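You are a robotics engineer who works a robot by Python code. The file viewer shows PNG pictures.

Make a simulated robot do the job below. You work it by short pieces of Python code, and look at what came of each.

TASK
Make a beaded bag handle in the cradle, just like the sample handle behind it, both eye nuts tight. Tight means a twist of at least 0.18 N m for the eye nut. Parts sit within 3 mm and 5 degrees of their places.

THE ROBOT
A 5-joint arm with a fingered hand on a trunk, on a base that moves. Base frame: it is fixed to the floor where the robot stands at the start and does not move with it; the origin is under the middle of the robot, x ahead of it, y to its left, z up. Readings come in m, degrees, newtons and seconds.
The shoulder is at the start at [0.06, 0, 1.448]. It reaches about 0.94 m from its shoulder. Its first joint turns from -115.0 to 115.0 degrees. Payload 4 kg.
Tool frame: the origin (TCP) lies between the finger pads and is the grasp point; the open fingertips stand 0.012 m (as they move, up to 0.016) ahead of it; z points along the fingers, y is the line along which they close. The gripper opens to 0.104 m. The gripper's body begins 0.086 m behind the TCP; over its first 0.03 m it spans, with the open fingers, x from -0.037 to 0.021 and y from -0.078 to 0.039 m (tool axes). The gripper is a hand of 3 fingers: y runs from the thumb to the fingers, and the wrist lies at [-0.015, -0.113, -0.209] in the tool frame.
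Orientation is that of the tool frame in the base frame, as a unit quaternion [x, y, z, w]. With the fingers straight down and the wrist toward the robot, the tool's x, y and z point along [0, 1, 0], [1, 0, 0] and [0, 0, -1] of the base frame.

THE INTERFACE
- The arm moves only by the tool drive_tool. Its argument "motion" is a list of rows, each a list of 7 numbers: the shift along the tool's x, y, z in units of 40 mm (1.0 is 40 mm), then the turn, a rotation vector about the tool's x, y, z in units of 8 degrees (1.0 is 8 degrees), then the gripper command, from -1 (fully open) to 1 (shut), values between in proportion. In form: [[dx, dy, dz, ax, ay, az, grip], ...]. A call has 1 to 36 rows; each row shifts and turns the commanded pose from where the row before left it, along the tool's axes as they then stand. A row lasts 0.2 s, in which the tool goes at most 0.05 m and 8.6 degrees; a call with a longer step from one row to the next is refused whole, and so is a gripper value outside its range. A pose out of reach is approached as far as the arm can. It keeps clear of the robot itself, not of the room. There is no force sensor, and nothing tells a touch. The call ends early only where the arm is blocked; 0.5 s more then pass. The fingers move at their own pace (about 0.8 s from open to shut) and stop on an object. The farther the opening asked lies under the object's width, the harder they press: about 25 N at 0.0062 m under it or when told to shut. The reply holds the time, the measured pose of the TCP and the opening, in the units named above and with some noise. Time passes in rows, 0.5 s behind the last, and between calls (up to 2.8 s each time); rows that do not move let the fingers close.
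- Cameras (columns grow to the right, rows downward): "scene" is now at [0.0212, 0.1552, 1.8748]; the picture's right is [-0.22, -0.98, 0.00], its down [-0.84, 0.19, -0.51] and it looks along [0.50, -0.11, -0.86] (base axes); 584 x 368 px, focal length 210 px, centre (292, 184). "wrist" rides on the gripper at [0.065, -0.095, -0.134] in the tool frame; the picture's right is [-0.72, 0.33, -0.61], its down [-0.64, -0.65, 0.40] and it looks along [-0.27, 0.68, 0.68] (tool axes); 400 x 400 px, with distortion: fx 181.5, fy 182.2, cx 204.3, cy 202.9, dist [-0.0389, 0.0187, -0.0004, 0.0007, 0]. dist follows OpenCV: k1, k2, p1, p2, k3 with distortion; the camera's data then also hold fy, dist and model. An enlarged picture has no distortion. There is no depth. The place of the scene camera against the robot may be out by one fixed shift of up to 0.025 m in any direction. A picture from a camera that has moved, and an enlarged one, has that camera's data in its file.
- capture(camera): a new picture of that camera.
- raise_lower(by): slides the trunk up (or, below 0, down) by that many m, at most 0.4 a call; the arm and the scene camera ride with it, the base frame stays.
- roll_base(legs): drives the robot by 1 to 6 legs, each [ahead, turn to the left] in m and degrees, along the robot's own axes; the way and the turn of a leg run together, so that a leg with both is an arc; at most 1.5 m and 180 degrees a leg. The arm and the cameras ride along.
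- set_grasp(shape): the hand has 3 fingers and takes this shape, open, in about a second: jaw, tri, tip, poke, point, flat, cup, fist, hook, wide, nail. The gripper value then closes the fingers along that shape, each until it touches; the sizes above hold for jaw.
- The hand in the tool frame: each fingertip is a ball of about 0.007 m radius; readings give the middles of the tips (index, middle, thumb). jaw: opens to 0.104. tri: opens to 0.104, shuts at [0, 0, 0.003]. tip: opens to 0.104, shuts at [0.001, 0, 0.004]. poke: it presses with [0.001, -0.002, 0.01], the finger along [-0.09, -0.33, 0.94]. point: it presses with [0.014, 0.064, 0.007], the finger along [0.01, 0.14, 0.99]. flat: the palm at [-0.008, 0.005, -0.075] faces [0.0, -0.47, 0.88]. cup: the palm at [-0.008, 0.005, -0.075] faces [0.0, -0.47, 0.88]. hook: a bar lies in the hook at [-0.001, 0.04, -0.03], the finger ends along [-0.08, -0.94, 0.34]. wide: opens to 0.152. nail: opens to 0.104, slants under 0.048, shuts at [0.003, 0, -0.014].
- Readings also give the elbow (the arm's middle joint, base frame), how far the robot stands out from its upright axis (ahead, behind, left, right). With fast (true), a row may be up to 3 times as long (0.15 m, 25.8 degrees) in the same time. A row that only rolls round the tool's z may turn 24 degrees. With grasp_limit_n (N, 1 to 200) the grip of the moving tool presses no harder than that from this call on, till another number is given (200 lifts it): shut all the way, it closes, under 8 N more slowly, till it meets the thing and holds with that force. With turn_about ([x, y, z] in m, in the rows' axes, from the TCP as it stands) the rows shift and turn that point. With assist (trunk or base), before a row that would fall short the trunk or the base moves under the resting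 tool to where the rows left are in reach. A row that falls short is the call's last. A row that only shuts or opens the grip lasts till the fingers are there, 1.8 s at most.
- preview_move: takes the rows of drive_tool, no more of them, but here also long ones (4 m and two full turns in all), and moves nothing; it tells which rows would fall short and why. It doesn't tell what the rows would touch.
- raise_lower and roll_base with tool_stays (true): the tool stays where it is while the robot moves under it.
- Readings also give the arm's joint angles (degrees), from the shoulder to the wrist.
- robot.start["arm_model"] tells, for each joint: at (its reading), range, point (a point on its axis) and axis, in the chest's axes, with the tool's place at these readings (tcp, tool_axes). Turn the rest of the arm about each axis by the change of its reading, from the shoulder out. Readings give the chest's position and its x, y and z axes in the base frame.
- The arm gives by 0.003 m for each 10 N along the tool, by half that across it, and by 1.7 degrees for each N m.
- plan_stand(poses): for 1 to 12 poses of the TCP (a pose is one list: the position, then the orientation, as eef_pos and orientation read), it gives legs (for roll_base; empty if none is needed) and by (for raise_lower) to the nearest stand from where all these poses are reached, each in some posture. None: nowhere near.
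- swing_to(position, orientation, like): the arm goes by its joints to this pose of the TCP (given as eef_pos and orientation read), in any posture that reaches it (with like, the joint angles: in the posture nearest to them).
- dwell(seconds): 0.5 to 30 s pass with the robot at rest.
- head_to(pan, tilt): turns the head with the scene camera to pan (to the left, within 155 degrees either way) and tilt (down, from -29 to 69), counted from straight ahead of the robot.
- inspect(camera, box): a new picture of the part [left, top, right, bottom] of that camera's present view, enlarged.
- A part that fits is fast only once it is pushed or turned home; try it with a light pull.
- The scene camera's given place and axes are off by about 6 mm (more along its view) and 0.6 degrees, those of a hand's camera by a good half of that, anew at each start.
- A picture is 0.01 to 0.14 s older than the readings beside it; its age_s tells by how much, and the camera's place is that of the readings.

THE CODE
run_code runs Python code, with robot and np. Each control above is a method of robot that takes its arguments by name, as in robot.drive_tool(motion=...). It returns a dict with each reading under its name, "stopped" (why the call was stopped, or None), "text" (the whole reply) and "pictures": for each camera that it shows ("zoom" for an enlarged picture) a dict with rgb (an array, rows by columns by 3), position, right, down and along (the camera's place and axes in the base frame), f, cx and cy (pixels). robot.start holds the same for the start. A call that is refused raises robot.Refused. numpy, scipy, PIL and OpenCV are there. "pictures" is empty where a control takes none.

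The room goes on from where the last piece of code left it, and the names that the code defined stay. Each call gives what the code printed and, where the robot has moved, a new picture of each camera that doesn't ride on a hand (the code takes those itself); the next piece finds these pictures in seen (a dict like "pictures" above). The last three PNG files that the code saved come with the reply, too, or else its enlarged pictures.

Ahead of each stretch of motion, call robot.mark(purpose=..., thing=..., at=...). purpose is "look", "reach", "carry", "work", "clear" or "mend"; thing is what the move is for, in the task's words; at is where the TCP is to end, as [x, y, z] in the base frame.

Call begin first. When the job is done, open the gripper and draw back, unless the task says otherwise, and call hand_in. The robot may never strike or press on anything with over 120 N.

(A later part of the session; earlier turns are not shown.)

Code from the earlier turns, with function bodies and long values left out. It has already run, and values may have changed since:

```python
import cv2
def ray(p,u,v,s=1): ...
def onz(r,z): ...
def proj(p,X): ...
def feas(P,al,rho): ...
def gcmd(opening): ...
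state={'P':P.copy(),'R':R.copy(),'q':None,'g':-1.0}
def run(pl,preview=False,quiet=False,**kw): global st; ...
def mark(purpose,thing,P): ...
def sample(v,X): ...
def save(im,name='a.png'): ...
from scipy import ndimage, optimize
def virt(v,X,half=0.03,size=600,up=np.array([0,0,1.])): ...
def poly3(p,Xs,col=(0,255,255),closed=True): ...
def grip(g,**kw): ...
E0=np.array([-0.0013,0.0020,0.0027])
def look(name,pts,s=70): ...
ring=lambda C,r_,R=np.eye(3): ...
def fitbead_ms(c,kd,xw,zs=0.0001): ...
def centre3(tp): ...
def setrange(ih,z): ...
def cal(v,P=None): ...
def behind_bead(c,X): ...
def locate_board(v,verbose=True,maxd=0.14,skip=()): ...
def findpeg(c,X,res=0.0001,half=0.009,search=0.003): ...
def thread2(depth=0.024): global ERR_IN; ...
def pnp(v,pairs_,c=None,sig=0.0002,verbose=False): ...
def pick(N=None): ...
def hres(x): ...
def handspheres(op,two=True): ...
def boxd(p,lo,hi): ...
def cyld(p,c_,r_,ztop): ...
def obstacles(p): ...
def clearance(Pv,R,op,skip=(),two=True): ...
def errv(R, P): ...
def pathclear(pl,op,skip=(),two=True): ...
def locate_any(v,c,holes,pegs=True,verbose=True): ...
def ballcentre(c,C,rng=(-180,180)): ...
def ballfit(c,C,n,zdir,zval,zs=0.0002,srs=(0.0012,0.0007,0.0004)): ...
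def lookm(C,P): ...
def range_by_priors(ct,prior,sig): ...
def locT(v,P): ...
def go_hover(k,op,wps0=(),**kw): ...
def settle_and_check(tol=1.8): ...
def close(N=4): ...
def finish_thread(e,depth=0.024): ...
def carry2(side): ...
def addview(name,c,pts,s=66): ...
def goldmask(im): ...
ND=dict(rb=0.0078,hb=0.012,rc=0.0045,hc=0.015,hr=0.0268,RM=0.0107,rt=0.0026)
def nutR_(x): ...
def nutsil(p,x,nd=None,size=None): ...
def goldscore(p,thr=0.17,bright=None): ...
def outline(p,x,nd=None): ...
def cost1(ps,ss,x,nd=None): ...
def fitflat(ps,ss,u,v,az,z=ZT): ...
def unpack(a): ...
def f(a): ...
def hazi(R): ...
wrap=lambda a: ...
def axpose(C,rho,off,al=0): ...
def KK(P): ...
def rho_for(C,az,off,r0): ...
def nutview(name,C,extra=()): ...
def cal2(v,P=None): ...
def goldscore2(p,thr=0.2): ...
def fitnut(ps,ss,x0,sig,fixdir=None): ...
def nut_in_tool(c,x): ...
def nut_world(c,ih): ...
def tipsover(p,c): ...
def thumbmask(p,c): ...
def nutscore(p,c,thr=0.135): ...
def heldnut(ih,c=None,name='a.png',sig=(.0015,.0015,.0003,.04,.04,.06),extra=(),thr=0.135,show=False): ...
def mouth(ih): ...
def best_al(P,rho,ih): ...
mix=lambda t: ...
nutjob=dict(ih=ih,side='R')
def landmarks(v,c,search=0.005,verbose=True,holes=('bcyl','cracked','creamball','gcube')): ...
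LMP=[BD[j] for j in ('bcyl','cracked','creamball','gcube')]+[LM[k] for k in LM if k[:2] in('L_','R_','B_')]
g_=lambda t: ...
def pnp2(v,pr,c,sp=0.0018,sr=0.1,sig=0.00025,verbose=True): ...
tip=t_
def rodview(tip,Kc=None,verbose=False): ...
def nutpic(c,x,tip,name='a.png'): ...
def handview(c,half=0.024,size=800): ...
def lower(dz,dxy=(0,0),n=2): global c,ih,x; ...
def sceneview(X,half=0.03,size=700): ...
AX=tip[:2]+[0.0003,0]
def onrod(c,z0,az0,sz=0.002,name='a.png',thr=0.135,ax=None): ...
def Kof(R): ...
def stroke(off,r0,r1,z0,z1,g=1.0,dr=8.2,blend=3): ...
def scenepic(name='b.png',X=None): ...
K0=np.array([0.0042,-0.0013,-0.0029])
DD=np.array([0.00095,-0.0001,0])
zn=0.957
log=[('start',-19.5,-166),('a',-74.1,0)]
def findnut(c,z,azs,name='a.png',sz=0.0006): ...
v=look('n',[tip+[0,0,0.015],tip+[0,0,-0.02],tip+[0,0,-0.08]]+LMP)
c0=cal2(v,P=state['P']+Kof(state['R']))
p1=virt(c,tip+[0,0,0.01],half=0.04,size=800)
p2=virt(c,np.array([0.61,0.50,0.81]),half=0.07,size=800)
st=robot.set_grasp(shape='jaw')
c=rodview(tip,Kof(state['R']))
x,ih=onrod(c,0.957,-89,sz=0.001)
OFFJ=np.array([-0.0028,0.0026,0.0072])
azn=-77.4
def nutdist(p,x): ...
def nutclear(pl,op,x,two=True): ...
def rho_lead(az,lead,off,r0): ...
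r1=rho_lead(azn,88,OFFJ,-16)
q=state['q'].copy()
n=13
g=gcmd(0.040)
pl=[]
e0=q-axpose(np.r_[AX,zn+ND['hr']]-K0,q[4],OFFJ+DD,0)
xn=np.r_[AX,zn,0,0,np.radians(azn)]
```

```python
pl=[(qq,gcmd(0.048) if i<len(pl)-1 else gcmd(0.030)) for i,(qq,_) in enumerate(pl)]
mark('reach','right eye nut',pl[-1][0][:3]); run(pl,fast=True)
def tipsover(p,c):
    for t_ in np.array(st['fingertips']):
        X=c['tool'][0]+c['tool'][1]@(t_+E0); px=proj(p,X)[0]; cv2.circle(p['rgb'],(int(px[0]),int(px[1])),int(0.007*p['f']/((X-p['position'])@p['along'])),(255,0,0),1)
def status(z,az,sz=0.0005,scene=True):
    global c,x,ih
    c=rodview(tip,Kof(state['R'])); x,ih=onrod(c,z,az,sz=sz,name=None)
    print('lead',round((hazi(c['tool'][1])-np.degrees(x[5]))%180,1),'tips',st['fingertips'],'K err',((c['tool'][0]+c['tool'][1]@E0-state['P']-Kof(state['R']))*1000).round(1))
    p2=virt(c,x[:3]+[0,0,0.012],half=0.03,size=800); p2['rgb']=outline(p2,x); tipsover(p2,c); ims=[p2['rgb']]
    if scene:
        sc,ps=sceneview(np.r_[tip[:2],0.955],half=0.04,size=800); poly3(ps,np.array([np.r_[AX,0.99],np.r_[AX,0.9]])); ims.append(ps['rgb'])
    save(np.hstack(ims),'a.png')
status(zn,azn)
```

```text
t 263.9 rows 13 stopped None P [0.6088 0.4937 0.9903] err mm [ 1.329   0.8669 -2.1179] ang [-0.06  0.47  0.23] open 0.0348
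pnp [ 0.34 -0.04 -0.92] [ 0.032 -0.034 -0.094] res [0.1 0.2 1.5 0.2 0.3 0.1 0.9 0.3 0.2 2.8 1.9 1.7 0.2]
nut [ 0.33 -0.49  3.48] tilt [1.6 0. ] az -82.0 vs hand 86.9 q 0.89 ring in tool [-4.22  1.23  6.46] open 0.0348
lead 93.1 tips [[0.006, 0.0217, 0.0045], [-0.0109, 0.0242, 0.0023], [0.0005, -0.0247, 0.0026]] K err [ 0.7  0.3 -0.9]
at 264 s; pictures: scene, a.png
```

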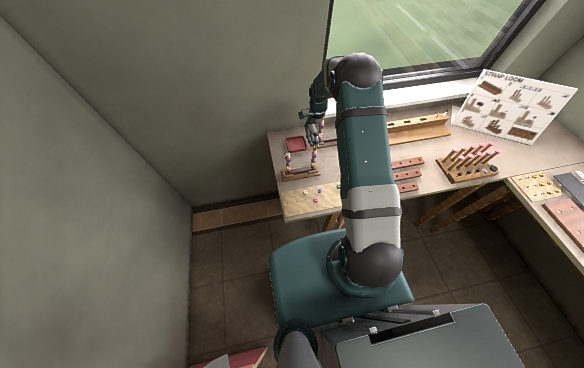

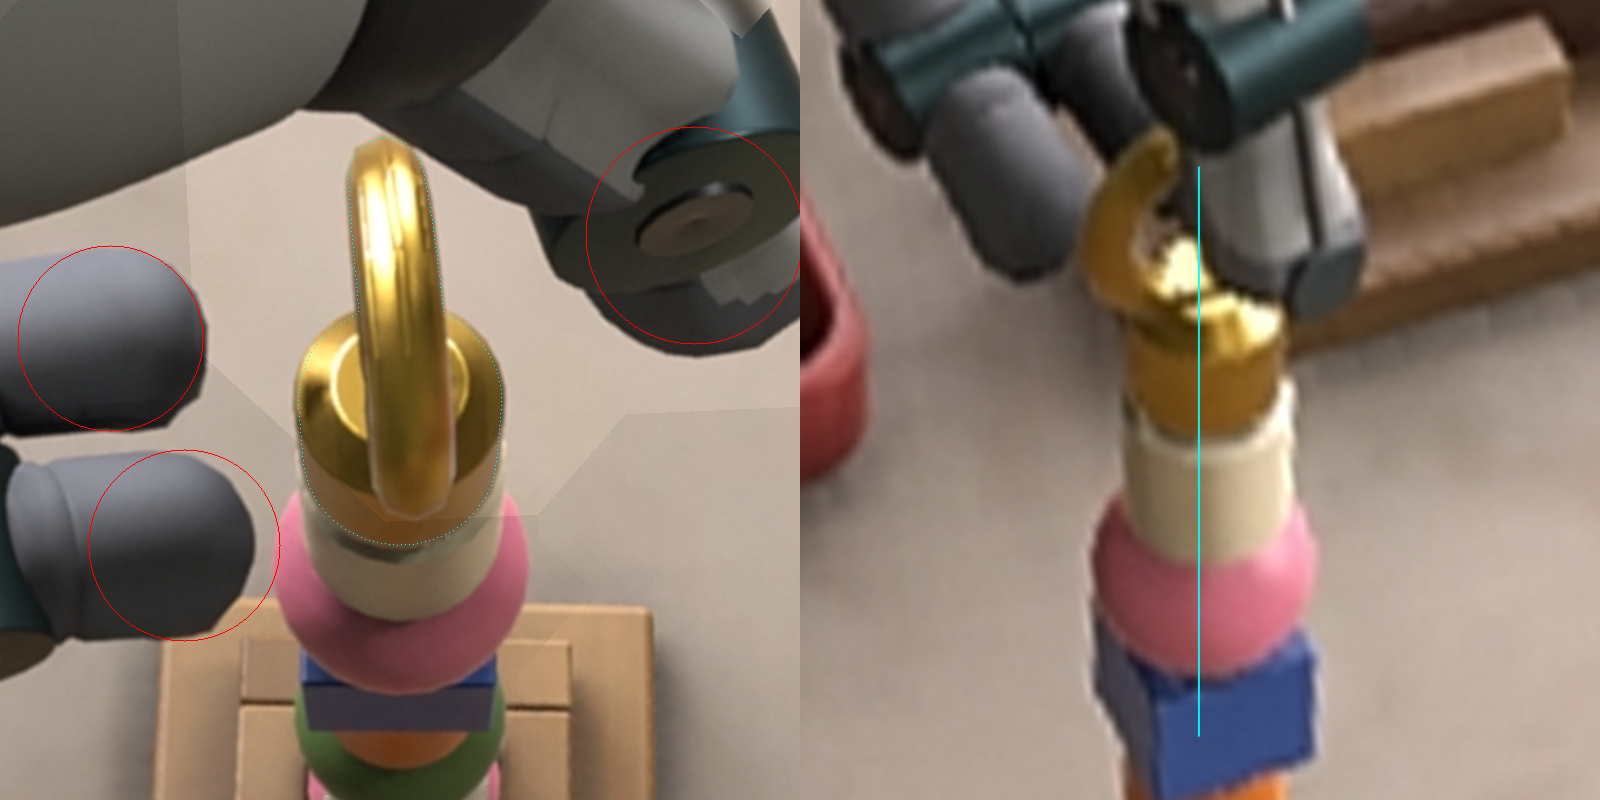

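```python
q=state['q'].copy(); qb=q.copy(); qb[:3]+=state['R']@np.array([-0.0012,-0.0010,-0.0005])
mark('work','right eye nut',qb[:3]); run([(qb,gcmd(0.022)),(qb,1.0)],grasp_limit_n=7)
status(zn,-81)
```

```text
t 265.4 rows 2 stopped None P [0.609  0.4925 0.9919] err mm [ 1.7645  0.8487 -1.519 ] ang [0.04 0.26 0.18] open 0.0078
pnp [-0.33 -0.28 -0.85] [0.028 0.004 0.006] res [0.1 0.2 1.5 0.2 0.3 0.1 0.3 2.5 1.8 1.6 0.2]
nut [-2.47 -0.95  3.03] tilt [ 0.8 -2.1] az -94.1 vs hand 75.1 q 0.39 ring in tool [-2.28  0.2   9.41] open 0.0078
lead 104.9 tips [[0.0064, 0.0114, 0.0043], [-0.0113, 0.008, 0.0043], [0.0, -0.0156, 0.0034]] K err [ 0.2  0.1 -0.7]
at 265 s; pictures: scene, a.png
```

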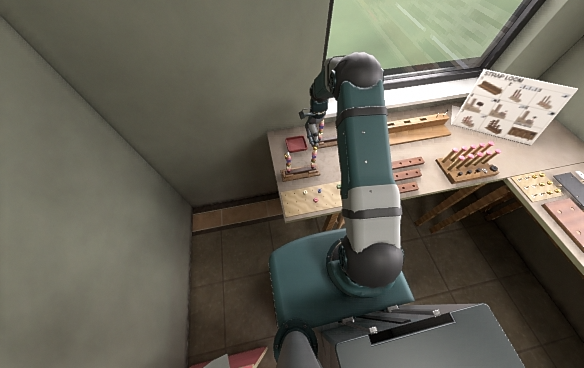

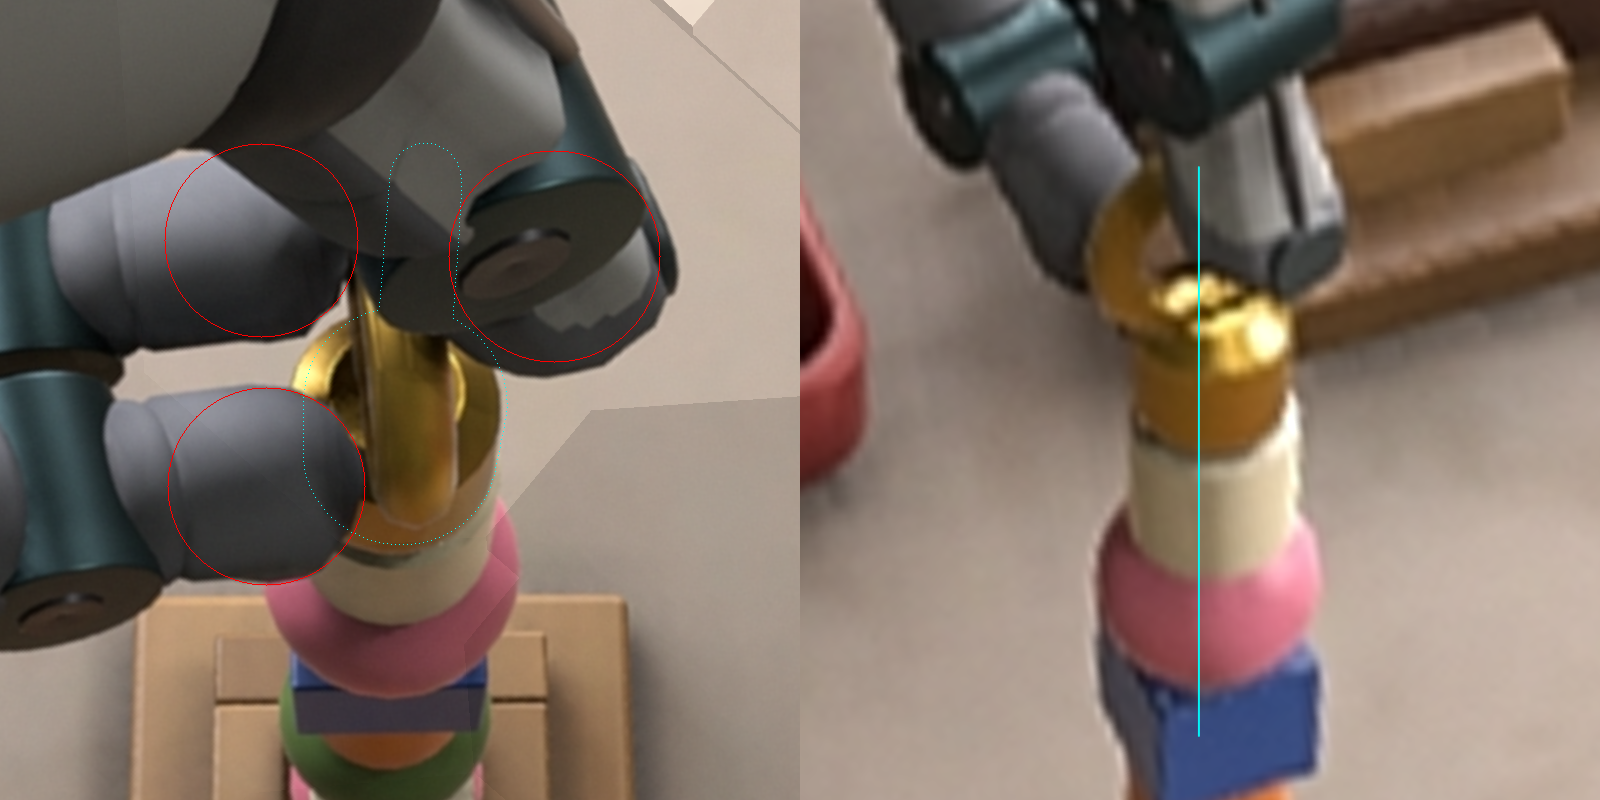

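```python
off=np.array([-0.0025,0.0006,0.0088]); r0=state['q'][4]
pl=stroke(off,r0,r0+60,zn,zn-0.0002,dr=7.6,blend=3); print((pl[0][0]-state['q'])[:3]*1000)
mark('work','right eye nut',pl[-1][0][:3]); run(pl)
status(zn,-81-55)
```

```text
[ 1.2428 -0.1777 -0.334 ]
t 267.5 rows 8 stopped None P [0.6112 0.4898 0.9923] err mm [1.4995 2.1765 0.0079] ang [ 0.02  0.26 -0.16] open 0.0051
pnp [ 0.02 -0.52 -0.24] [-0.028 -0.024 -0.064] res [0.2 0.1 1.4 0.2 1.1 0.8 1.3]
nut [-0.86  2.48  2.77] tilt [-0.4 -0.1] az -139.5 vs hand -86.1 q 0.19 ring in tool [-2.1  -1.4  10.88] open 0.0051
lead 86.1 tips [[0.0055, 0.0064, 0.0033], [-0.0104, 0.0102, 0.0026], [0.0006, -0.0127, 0.0024]] K err [0.5 0.1 0.4]
at 267 s; pictures: scene, a.png
```

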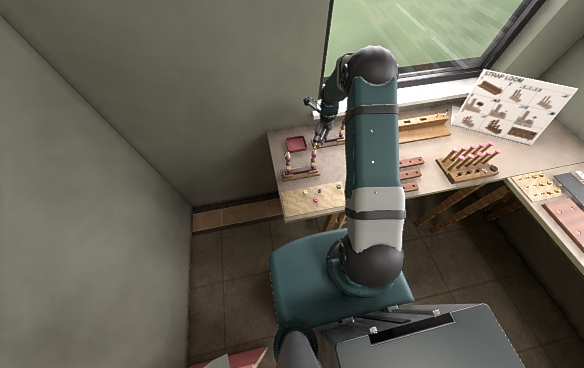

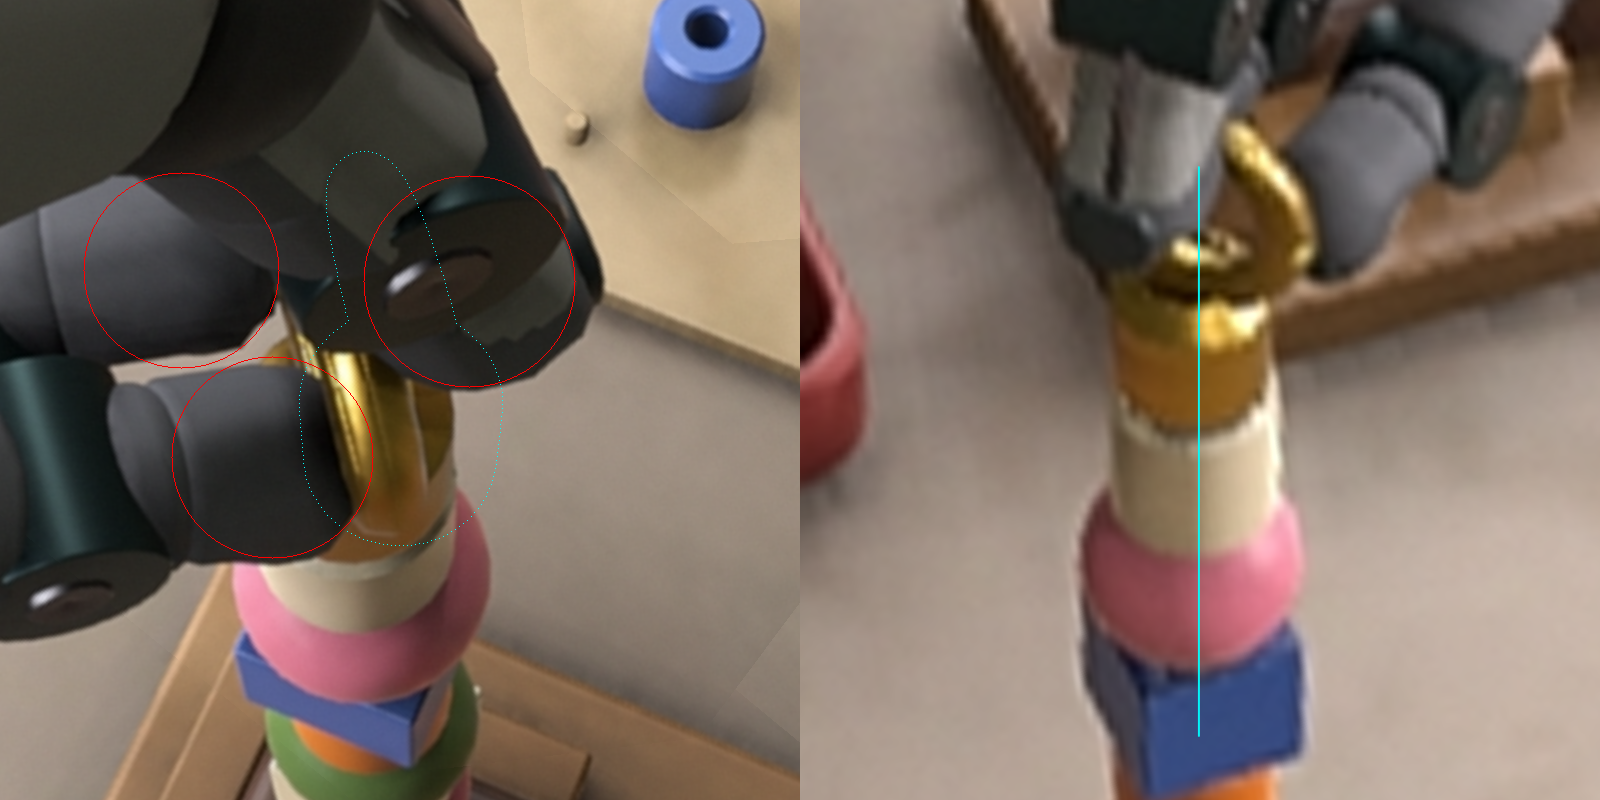

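```python
def pinkpos(c,ax=None,z=0.927,dbg=None):
    ax=AX if ax is None else ax; X=np.r_[ax,z]; p=virt(c,X,half=0.02,size=400); f=p['rgb'].astype(np.float32)
    m=((f[...,0]-f[...,1])/(f.sum(2)+10)>0.075)&(f[...,2]>0.92*f[...,1]); m=ndimage.binary_opening(m,iterations=2)
    lab,n=ndimage.label(m); 
    if n==0: return None
    cand=[(np.sum(lab[150:330]==i),i) for i in range(1,n+1)]; m=lab==max(cand)[1]
    cs,_=cv2.findContours(m.astype(np.uint8),cv2.RETR_EXTERNAL,cv2.CHAIN_APPROX_NONE); pts=max(cs,key=len)[:,0].astype(float)
    hull=cv2.convexHull(pts.astype(np.float32)); pts=np.array([a for a in pts if abs(cv2.pointPolygonTest(hull,(float(a[0]),float(a[1])),True))<1.5]); r0=0.0105/0.02*200
    s=optimize.least_squares(lambda a:np.linalg.norm(pts-a,axis=1)-r0,[pts[:,0].mean(),pts[:,1].max()-r0],loss='cauchy',f_scale=1.0).x
    return np.array(onz(ray(p,*s),z))[:2]
print((pinkpos(c)-AX)*1000)
def lean(c): return (pinkpos(c)-PINK0)*1.4
PINK0=AX.copy()
e=lean(c); Ctool=c['tool'][1].T@(np.r_[AX+e,zn+ND['hr']]-c['tool'][0])-E0; print('lean',e*1000,'ring in tool',Ctool*1000)
```

```text
[ 2.4729 -0.5081]
lean [ 3.462  -0.7113] ring in tool [-0.6268  2.685   7.4969]
at 267 s; pictures: none, as the robot has not moved
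```

```python
off=np.array([-0.0012,0.0020,0.0078]); r0=state['q'][4]
pl=stroke(off,r0,r0+64,zn-0.0002,zn-0.0004,dr=7.6,blend=3)
mark('work','right eye nut',pl[-1][0][:3]); run(pl)
def status2(z,scene=True,name='a.png'):
    global c
    c=rodview(tip,Kof(state['R'])); e=lean(c); Ct=c['tool'][1].T@(np.r_[AX+e,z+ND['hr']]-c['tool'][0])-E0
    print('rho',round(state['q'][4],1),'hand az',round(hazi(c['tool'][1]),1),'lean',(e*1000).round(1),'ring in tool',(Ct*1000).round(1),'tips',st['fingertips'],'open',st['opening'],'K err',((c['tool'][0]+c['tool'][1]@E0-state['P']-Kof(state['R']))*1000).round(1))
    p2=virt(c,np.r_[AX,z+0.012],half=0.03,size=800); poly3(p2,ring(np.r_[AX,z],0.00765)); poly3(p2,ring(np.r_[AX,0.936],0.00775)); tipsover(p2,c); ims=[p2['rgb']]
    if scene:
        sc,ps=sceneview(np.r_[tip[:2],0.955],half=0.04,size=800); poly3(ps,np.array([np.r_[AX,0.99],np.r_[AX,0.9]])); ims.append(ps['rgb'])
    save(np.hstack(ims),name); return e,Ct
e,Ct=status2(zn-0.0004)
```

```text
t 269.7 rows 9 stopped None P [0.6049 0.4877 0.991 ] err mm [ 0.5978  0.0072 -1.136 ] ang [-0.04  0.06  0.09] open 0.0056
pnp [-0.87  0.1  -0.36] [-0.027  0.059 -0.059] res [0.2 0.3 1.  1.  0.3 1.1 0.1 0.3]
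rho 106.9 hand az -116.7 lean [ 1.7 -0.6] ring in tool [1.4 1.6 8.1] tips [[0.0056, 0.0061, 0.003], [-0.0109, 0.0099, 0.0043], [0.0005, -0.0121, 0.0031]] open 0.0056 K err [-0.8  0.1  0. ]
at 270 s; pictures: scene, a.png
```

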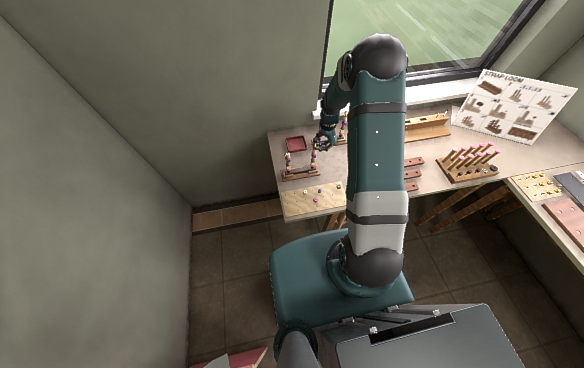

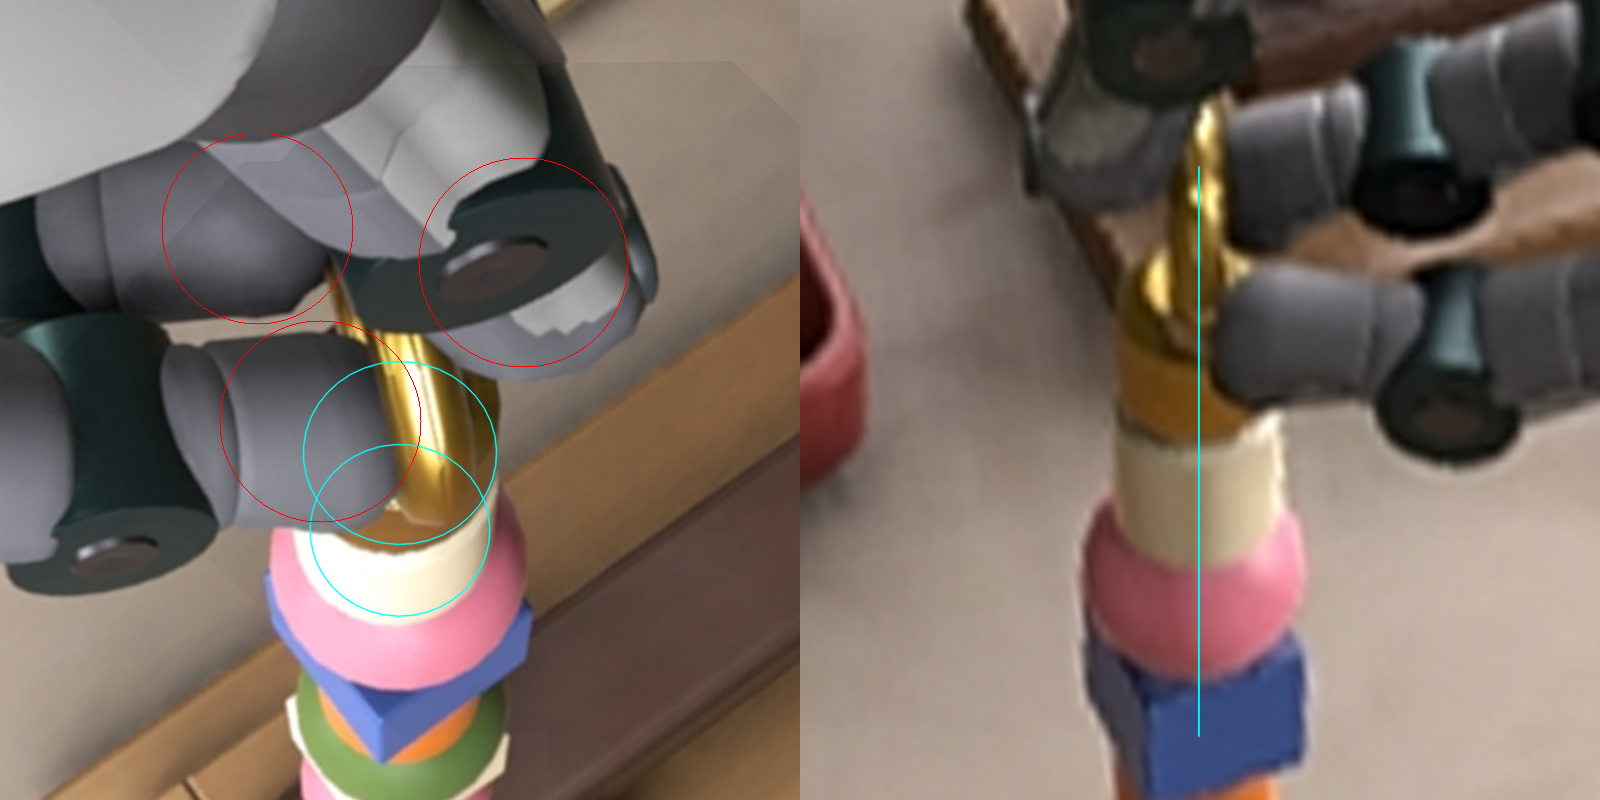

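```python
off=np.array([-0.0005,0.0018,0.0080]); r0=state['q'][4]
pl=stroke(off,r0,170,zn-0.0005,zn-0.0009,dr=7.6,blend=3)
mark('work','right eye nut',pl[-1][0][:3]); run(pl)
e,Ct=status2(zn-0.0009)
```

```text
t 271.9 rows 9 stopped None P [0.6028 0.4925 0.9907] err mm [ 0.7942  1.6903 -0.9754] ang [-0.05  0.44  0.18] open 0.0059
pnp [ 0.26 -0.07  0.2 ] [-0.003  0.022 -0.029] res [0.1 0.3 1.8 0.1 0.  1.6 1.  0.1 0.4 0.3]
rho 170.0 hand az -175.1 lean [-1.3 -1.6] ring in tool [1.3 3.6 7.3] tips [[0.0048, 0.0058, 0.0036], [-0.0109, 0.0105, 0.0041], [0.0001, -0.0134, 0.0029]] open 0.0059 K err [0.5 0.4 0.6]
at 272 s; pictures: scene, a.png
```

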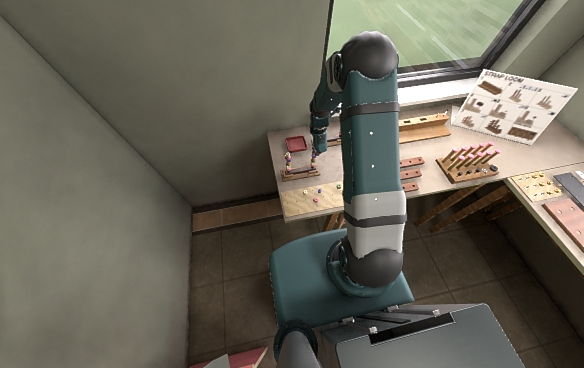

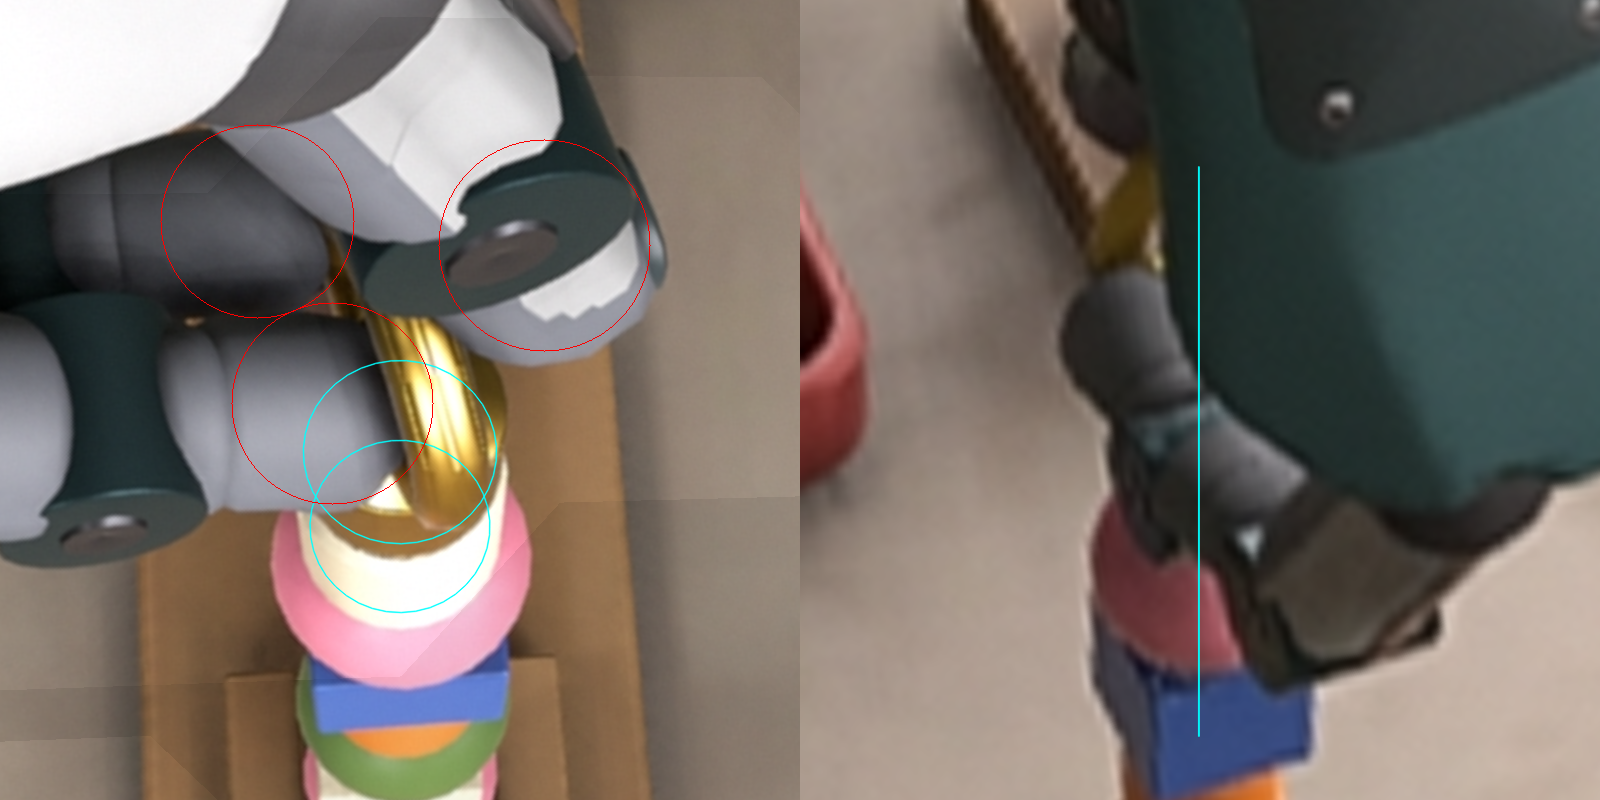

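```python
def edges(c,dbg=False):
    """heights at which the nut's and the cream bead's lower edges appear, on the side facing the camera"""
    o=c['base']['position']; d=o[:2]-AX; d/=np.linalg.norm(d); zs=np.arange(0.922,0.968,0.0001); prof=0
    for s_ in np.linspace(-0.18,0.18,7):
        dd=np.array([d[0]*np.cos(s_)-d[1]*np.sin(s_),d[0]*np.sin(s_)+d[1]*np.cos(s_)]); X=np.c_[np.tile(AX+dd*0.0077,(len(zs),1)),zs]; prof=prof+sample(c,X[None])[0].astype(float)/7
    f=ndimage.gaussian_filter1d(prof,1.5,axis=0); tot=f.sum(1)+10; pink=(f[:,0]-f[:,1])/tot; gold=(f[:,0]-f[:,2])/tot
    gp=np.gradient(pink); i1=np.argmin(np.where(zs<0.944,gp,0)); gg=np.gradient(gold); i2=np.argmax(np.where((zs>0.949)&(zs<0.964),gg,-1))
    return zs[i1],zs[i2],(zs[i2]-zs[i1])*1000
grip(gcmd(0.046),quiet=True)
c=rodview(tip,Kof(state['R'])); x,ih=onrod(c,0.9555,-65,sz=0.001,name='b.png'); cA=c; xA=x; print(edges(c))
azn=np.degrees(x[5]); zn=0.9560
def rollback(azn,zn,lead=84,off=OFFJ,r0=-20,n=13):
    r1=rho_lead(azn,lead,off,r0); q=state['q'].copy(); pl=[]; e0=q-axpose(np.r_[AX,zn+ND['hr']]-K0,q[4],off+DD,0); n=int(np.ceil(abs(r1-q[4])/14))
    for i in range(1,n+1):
        t=i/n; s=t*t*(3-2*t)*0.5+0.5*t; qq=axpose(np.r_[AX,zn+ND['hr']]-K0,q[4]+(r1-q[4])*s,off+DD,0); qq[:3]+=e0[:3]*max(0,1-t*3); pl.append((qq,gcmd(0.046) if i<n else gcmd(0.032)))
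    print('to rho',round(r1,1),'clear',min(nutclear(pl[:-1],0.046,np.r_[AX,zn,0,0,np.radians(azn)])))
    mark('reach',('right' if nutjob['side']=='R' else 'left')+' eye nut',pl[-1][0][:3]); run(pl,fast=True)
OFFJ=np.array([-0.0024,0.0024,0.0074])
rollback(azn,zn); status(zn,azn,sz=0.001); print(edges(c)); cB=c; xB=x
```

```text
pnp [ 0.15  0.1  -0.07] [-0.015  0.039 -0.051] res [0.1 0.3 4.4 0.1 0.1 0.3 1.  0.7 0.  0.3]
nut [-0.13 -1.4   5.94] tilt [-2.8 -0.3] az -15.2 vs hand -20.2 q 1.15 ring in tool [0.26 0.05 4.73] open 0.0445
(np.float64(0.9329999999999988), np.float64(0.9551999999999964), np.float64(22.199999999997555))
to rho -71.7 clear 8.9
t 277.4 rows 18 stopped None P [0.6071 0.4949 0.9898] err mm [ 2.4856  1.3765 -1.6179] ang [0.04 0.02 0.11] open 0.0349
pnp [ 0.13  0.41 -0.45] [ 0.019  0.02  -0.029] res [0.2 0.3 1.3 0.1 0.2 0.2 0.8 0.2 0.8 0.2 0.1 0.7 0.1 0.1 0.1 0.7]
nut [0.63 1.32 3.23] tilt [ 5.6 -5.9] az -40.3 vs hand 70.8 q 0.77 ring in tool [-0.98 -0.45  7.89] open 0.0349
lead 109.2 tips [[0.006, 0.0243, 0.0038], [-0.0115, 0.0254, 0.0044], [0.0001, -0.0249, 0.0031]] K err [ 0.8  0.8 -0.3]
(np.float64(0.9356999999999985), np.float64(0.9575999999999961), np.float64(21.89999999999759))
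at 277 s; pictures: scene, b.png, a.png
```

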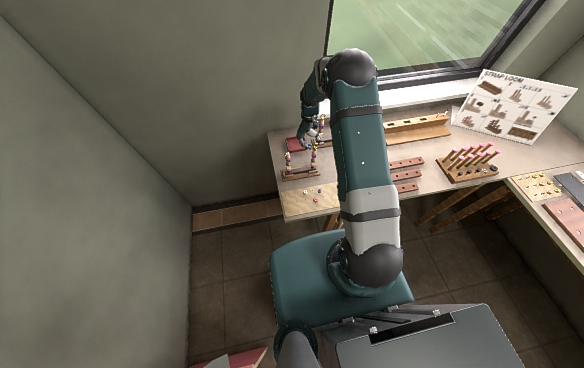

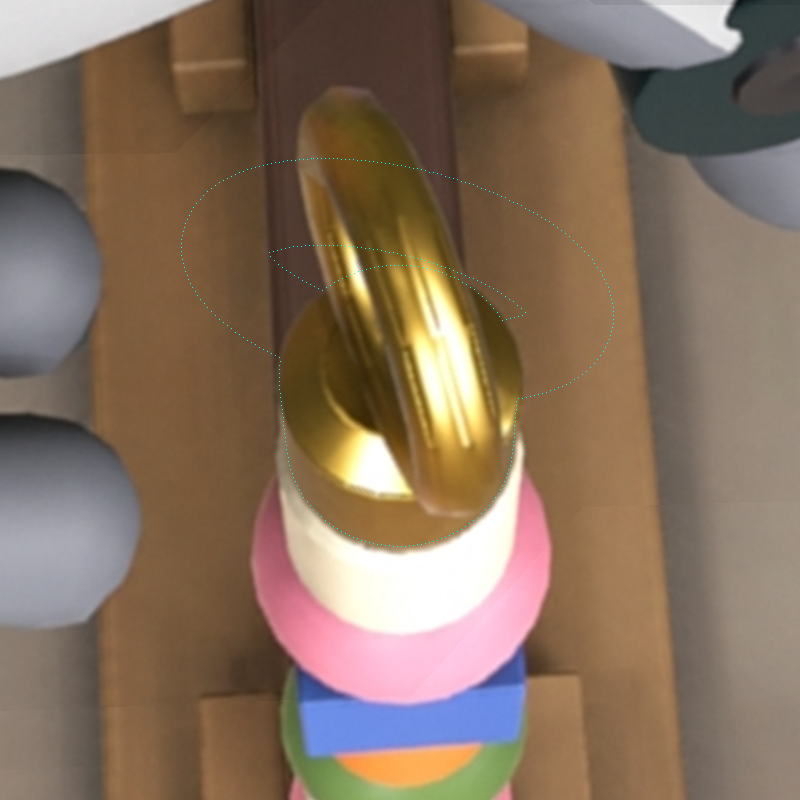

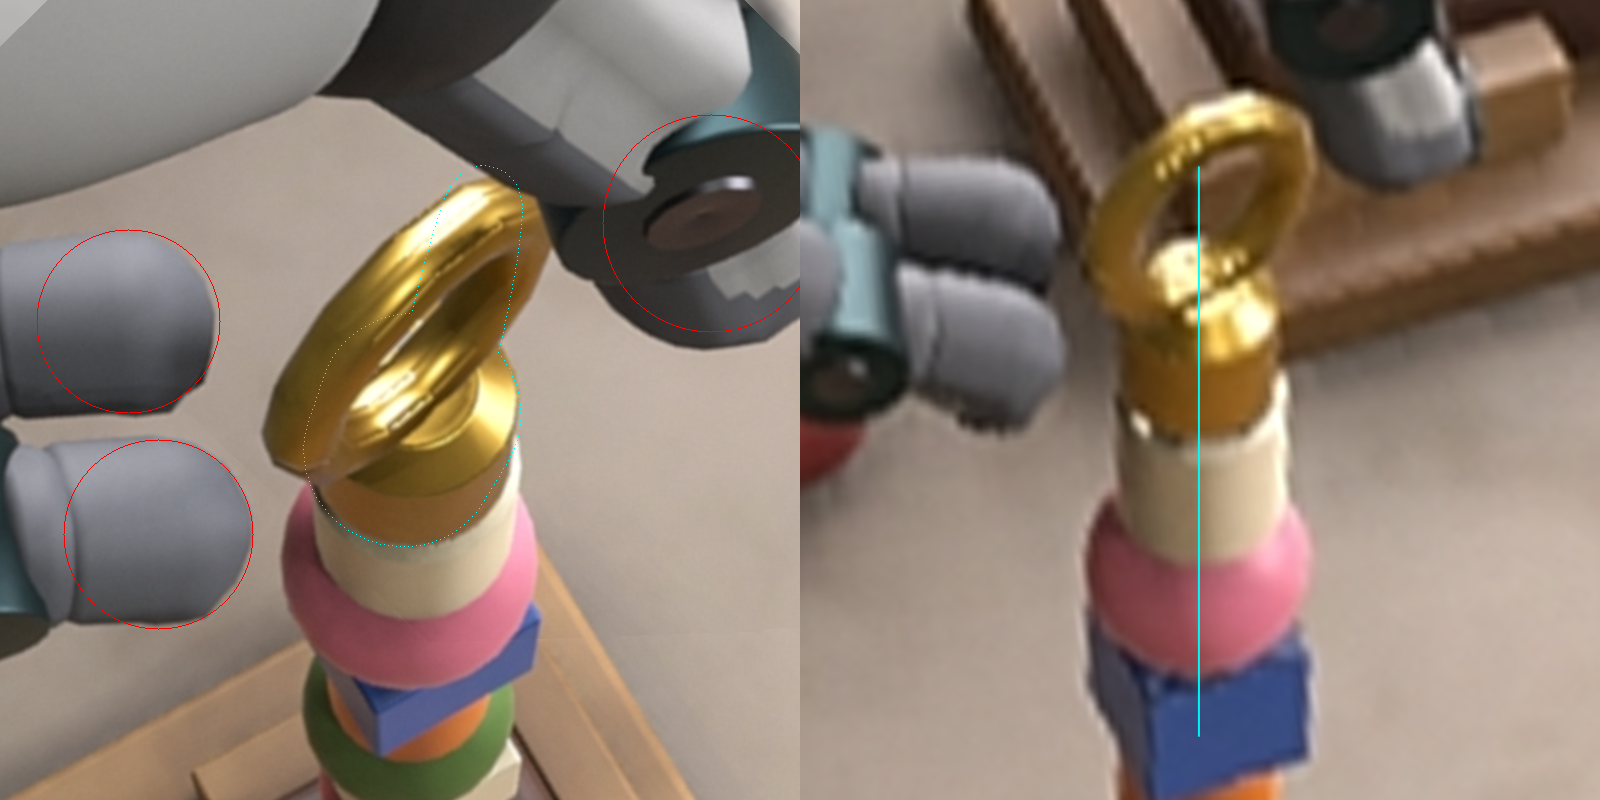

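```python
def goldscore3(p):
    f=p['rgb'].astype(np.float32); s=(f[...,1]-f[...,2])/(f.sum(2)+10); sc=np.clip((s-0.165)/0.03,-1,1)
    hi=(f[...,0]>235)&(f[...,1]>215)&(f[...,0]-f[...,2]>25); sc[hi]=np.maximum(sc[hi],0.3)
    m=cv2.morphologyEx((sc>0.2).astype(np.uint8),cv2.MORPH_CLOSE,np.ones((7,7))); fl=ndimage.binary_fill_holes(m); sc[fl]=np.maximum(sc[fl],0)
    return np.where(sc<0,sc*0.6,sc)
def handmask(p,c):
    m=thumbmask(p,c).astype(np.uint8); t=np.array(st['fingertips'])
    for X_,r in [(t[2]+[0,-.013,-.034],.011),(np.array([-.003,-.036,-.05]),.016),(np.array([-.004,-.036,-.068]),.019),(np.array([-.004,-.03,-.085]),.021)]:
        X=c['tool'][0]+c['tool'][1]@(X_+E0); px=proj(p,X)[0]; cv2.circle(m,(int(px[0]),int(px[1])),int(r*p['f']/((X-p['position'])@p['along'])),1,-1)
    return m>0
def ringfit(c,z,show=None,sz=0.0004):
    x0=np.r_[AX,z,0,0,0]; p=virt(c,x0[:3]+[0,0,0.016],half=0.03,size=400); s=goldscore3(p); m=handmask(p,c); s[m]=np.maximum(s[m],0)
    cs=[(cost1([p],[s],np.r_[x0[:5],np.radians(a)]),a) for a in np.arange(-90,90,6)]; a=min(cs)[1]
    x,q_=fitnut([p],[s],np.r_[x0[:5],np.radians(a)],(.001,.001,sz,.004,.004,.15)); ih=nut_in_tool(c,x)
    print('nut',((x[:3]-np.r_[AX,0.954])*1000).round(2),'az',round(np.degrees(x[5]),1),'lead',round((hazi(c['tool'][1])-np.degrees(x[5]))%180,1),'q',round(q_,2),'ring in tool',(ih['c']*1000).round(1))
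    p2=virt(c,x[:3]+[0,0,0.012],half=0.03,size=700); p2['rgb']=outline(p2,x)
    return x,ih,p2['rgb'],p,s
xA,_,imA,pA,sA=ringfit(cA,0.9565); xB,ih,imB,pB,sB=ringfit(cB,0.9565)
x,q_=fitnut([pA,pB],[sA,sB],xB,(.001,.001,.003,.003,.003,.1)); print('joint',(x[:3]-np.r_[AX,0.954])*1000,np.degrees(x[5]))
save(np.hstack([imA,imB]),'a.png')
```

```text
nut [0.06 0.19 2.31] az -74.5 lead 79.6 q 0.56 ring in tool [-0.   2.   7.8]
nut [0.86 0.2  2.29] az -72.7 lead 141.6 q 0.59 ring in tool [-3.   1.8  7.1]
joint [0.3895 0.4781 3.1655] -72.50034645840474
at 277 s; pictures: a.png
```

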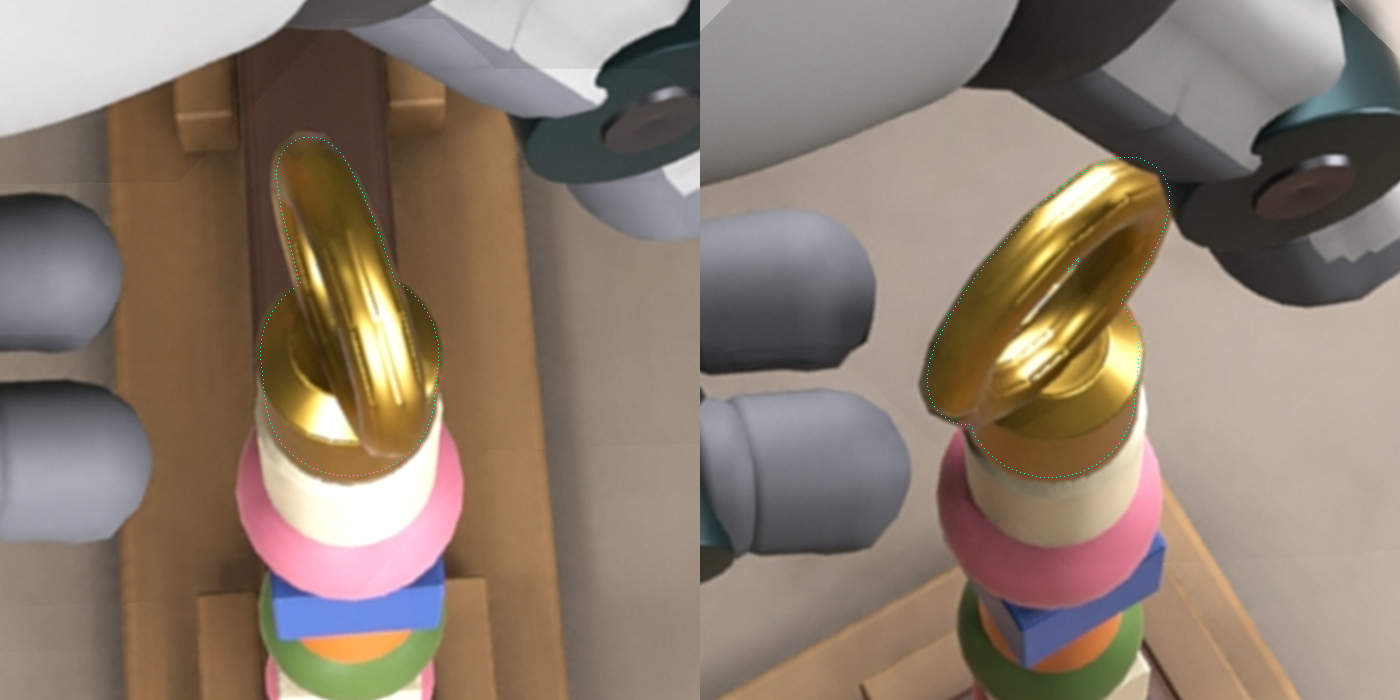

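```python
azn=-73; zn=0.9565; log.append(('c',-253,170)); AX=AX+[0.0002,0.0002]
r1=rho_lead(azn,86,OFFJ,-20); pl=stroke(OFFJ,state['q'][4],r1,zn,zn,g=gcmd(0.036),dr=14); pl[-1]=(pl[-1][0],gcmd(0.024)); print(r1,nutclear(pl,0.036,np.r_[AX,zn,0,0,np.radians(azn)]))
mark('reach','right eye nut',pl[-1][0][:3]); run(pl,fast=True)
c=rodview(tip,Kof(state['R'])); x,ih,im,_,_=ringfit(c,zn); save(im,'b.png')
```

```text
-19.316886422513463 [6.1, 7.3, 7.6, 7.6]
t 278.7 rows 4 stopped None P [0.6087 0.4935 0.9887] err mm [ 0.7887  0.6404 -3.2573] ang [-0.03  0.37 -0.1 ] open 0.0274
pnp [-0.41 -0.23 -0.41] [ 0.028  0.031 -0.005] res [0.1 0.3 1.5 0.3 0.3 0.  1.1 1.9 0.2 1.7 1.6 2.7 0.2]
nut [ 0.4  -0.41  2.3 ] az -76.5 lead 89.6 q 0.56 ring in tool [-3.   2.6  6.6]
at 279 s; pictures: scene, b.png
```

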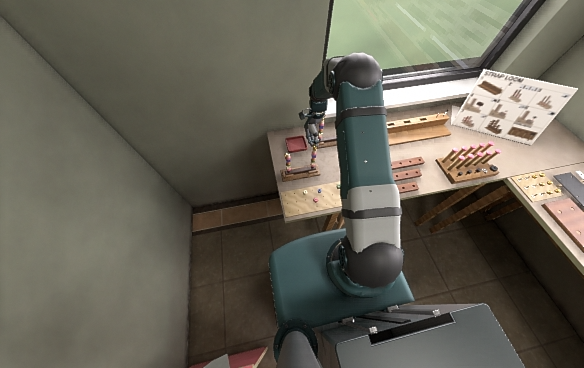

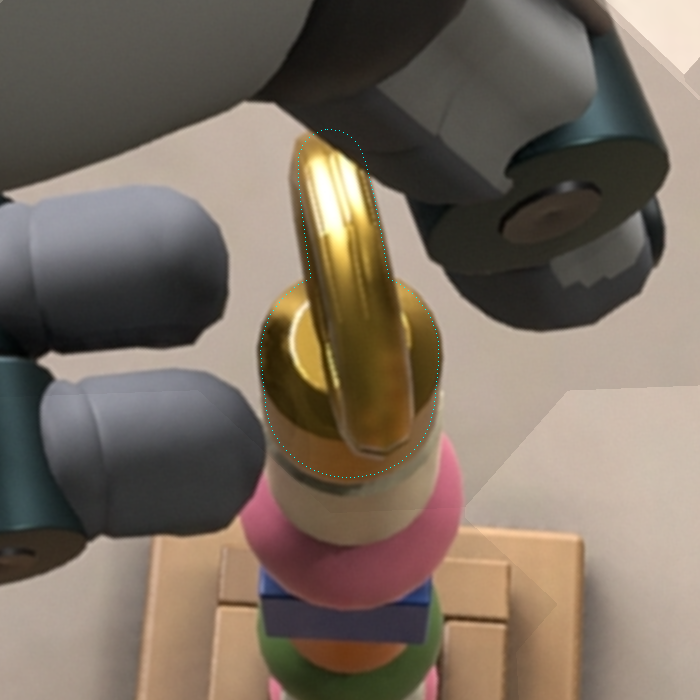

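```python
OFFS=np.array([-0.0008,0.0018,0.0080]); PITCH=0.001; VW=[(c,-253)]
def turn(r1,z0,N=7,close=True,off=None,blend=6):
    off=OFFS if off is None else off; r0=state['q'][4]; z1=z0-PITCH*(r1-r0)/360
    pl=stroke(off,r0,r1,z0,z1,dr=7.7,blend=blend)
    mark('work',('right' if nutjob['side']=='R' else 'left')+' eye nut',pl[-1][0][:3])
    run(([(state['q'].copy(),1.0)] if close else [])+pl,grasp_limit_n=N); return z1
zn=turn(170,0.9565); e,Ct=status2(zn)
```

```text
t 285.1 rows 26 stopped None P [0.6037 0.489  0.9877] err mm [ 1.4541 -1.7423 -3.8495] ang [-0.02  0.42  0.1 ] open 0.0078
pnp [-0.23 -0.55  0.19] [-0.038  0.055 -0.008] res [0.1 0.3 1.7 0.2 0.1 1.3 0.4 0.1 0.3 0.3]
rho 170.0 hand az -175.3 lean [ 1.3 -0.3] ring in tool [-1.6  0.5  8.5] tips [[0.0056, 0.0075, 0.0034], [-0.0113, 0.01, 0.0045], [0.0012, -0.013, 0.0035]] open 0.0078 K err [ 0.  -1.2 -0.4]
at 285 s; pictures: scene, a.png
```

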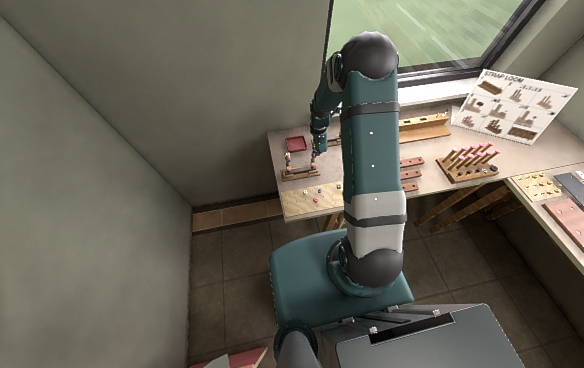

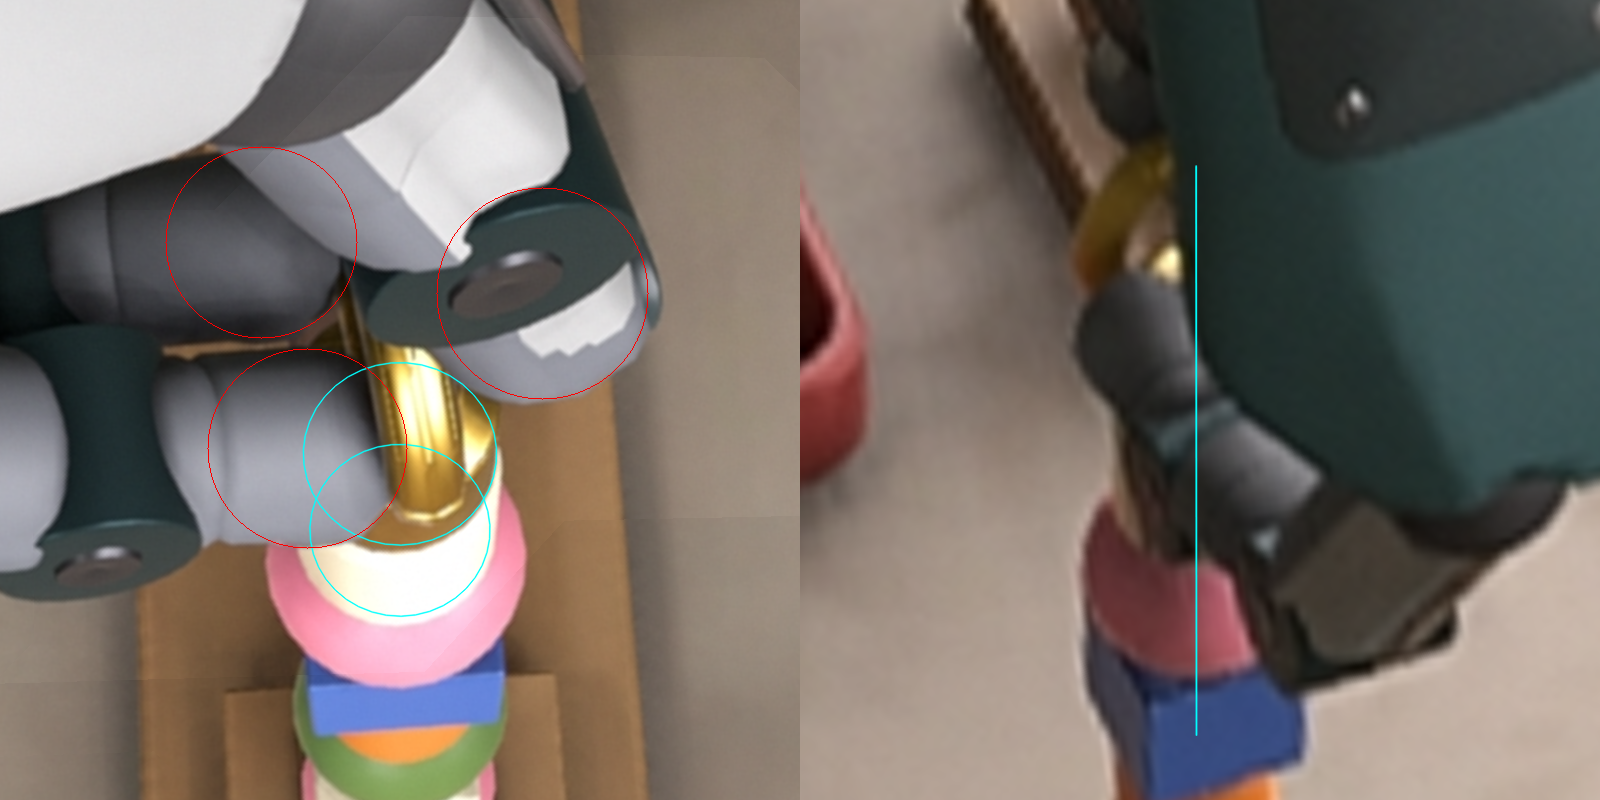

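```python
def regrab(zn,az_exp,lead=86):
    global c,x,ih,azn,im
    grip(gcmd(0.046),quiet=True)
    c=rodview(tip,Kof(state['R'])); x,ih,imA,pA,sA=ringfit(c,zn); eA=edges(c); azn=np.degrees(x[5]); cA=c
    if abs((azn-az_exp+90)%180-90)>14: save(imA,'a.png'); print('ring not where expected'); return False
    r1=rho_lead(azn,lead,OFFJ,state['q'][4]-185); q=state['q'].copy(); pl=[]; e0=q-axpose(np.r_[AX,zn+ND['hr']]-K0,q[4],OFFJ+DD,0); n=int(np.ceil(abs(r1-q[4])/14))
    for i in range(1,n+1):
        t=i/n; s=t*t*(3-2*t)*0.5+0.5*t; qq=axpose(np.r_[AX,zn+ND['hr']]-K0,q[4]+(r1-q[4])*s,OFFJ+DD,0); qq[:3]+=e0[:3]*max(0,1-t*3); pl.append((qq,gcmd(0.046) if i<n-1 else gcmd(0.026)))
    mark('reach',('right' if nutjob['side']=='R' else 'left')+' eye nut',pl[-1][0][:3]); run(pl,fast=True)
    c=rodview(tip,Kof(state['R'])); x,ih,im,pB,sB=ringfit(c,zn); eB=edges(c); print('edges',round(eA[2],1),round(eB[2],1),'mean',round((eA[2]+eB[2])/2,2),'nut edge z',round((eA[1]+eB[1])/2,4))
    xj,q_=fitnut([pA,pB],[sA,sB],x,(.001,.001,.003,.003,.003,.1)); print('joint',((xj[:3]-np.r_[AX,0.954])*1000).round(2))
    VW.append((cA,c)); sc,ps=sceneview(np.r_[tip[:2],0.955],half=0.02,size=700)
    save(np.hstack([imA,im,ps['rgb']]),'a.png'); return True
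regrab(zn,-79)
```

```text
pnp [-0.25 -0.22  0.05] [-0.042  0.072 -0.047] res [0.1 0.3 2.8 0.1 0.1 0.4 0.7 0.1 0.3 0.3]
nut [0.18 0.1  1.75] az -81.9 lead 86.7 q 0.57 ring in tool [-1.5  1.4  7.8]
t 289.5 rows 13 stopped None P [0.6092 0.4921 0.9889] err mm [ 0.9469 -0.3551 -2.5314] ang [0.1  0.27 0.13] open 0.03
pnp [-0.23 -0.62 -0.71] [ 0.002 -0.001 -0.062] res [0.  0.2 1.4 0.2 0.3 0.2 0.9 0.2 0.7 2.  2.  2.7 0.1]
nut [ 1.04 -0.19  1.73] az -82.0 lead 86.4 q 0.53 ring in tool [-1.9  3.   6.2]
edges 21.8 21.1 mean 21.45 nut edge z 0.9551
joint [ 0.57 -0.14  1.44]
at 289 s; pictures: scene
```

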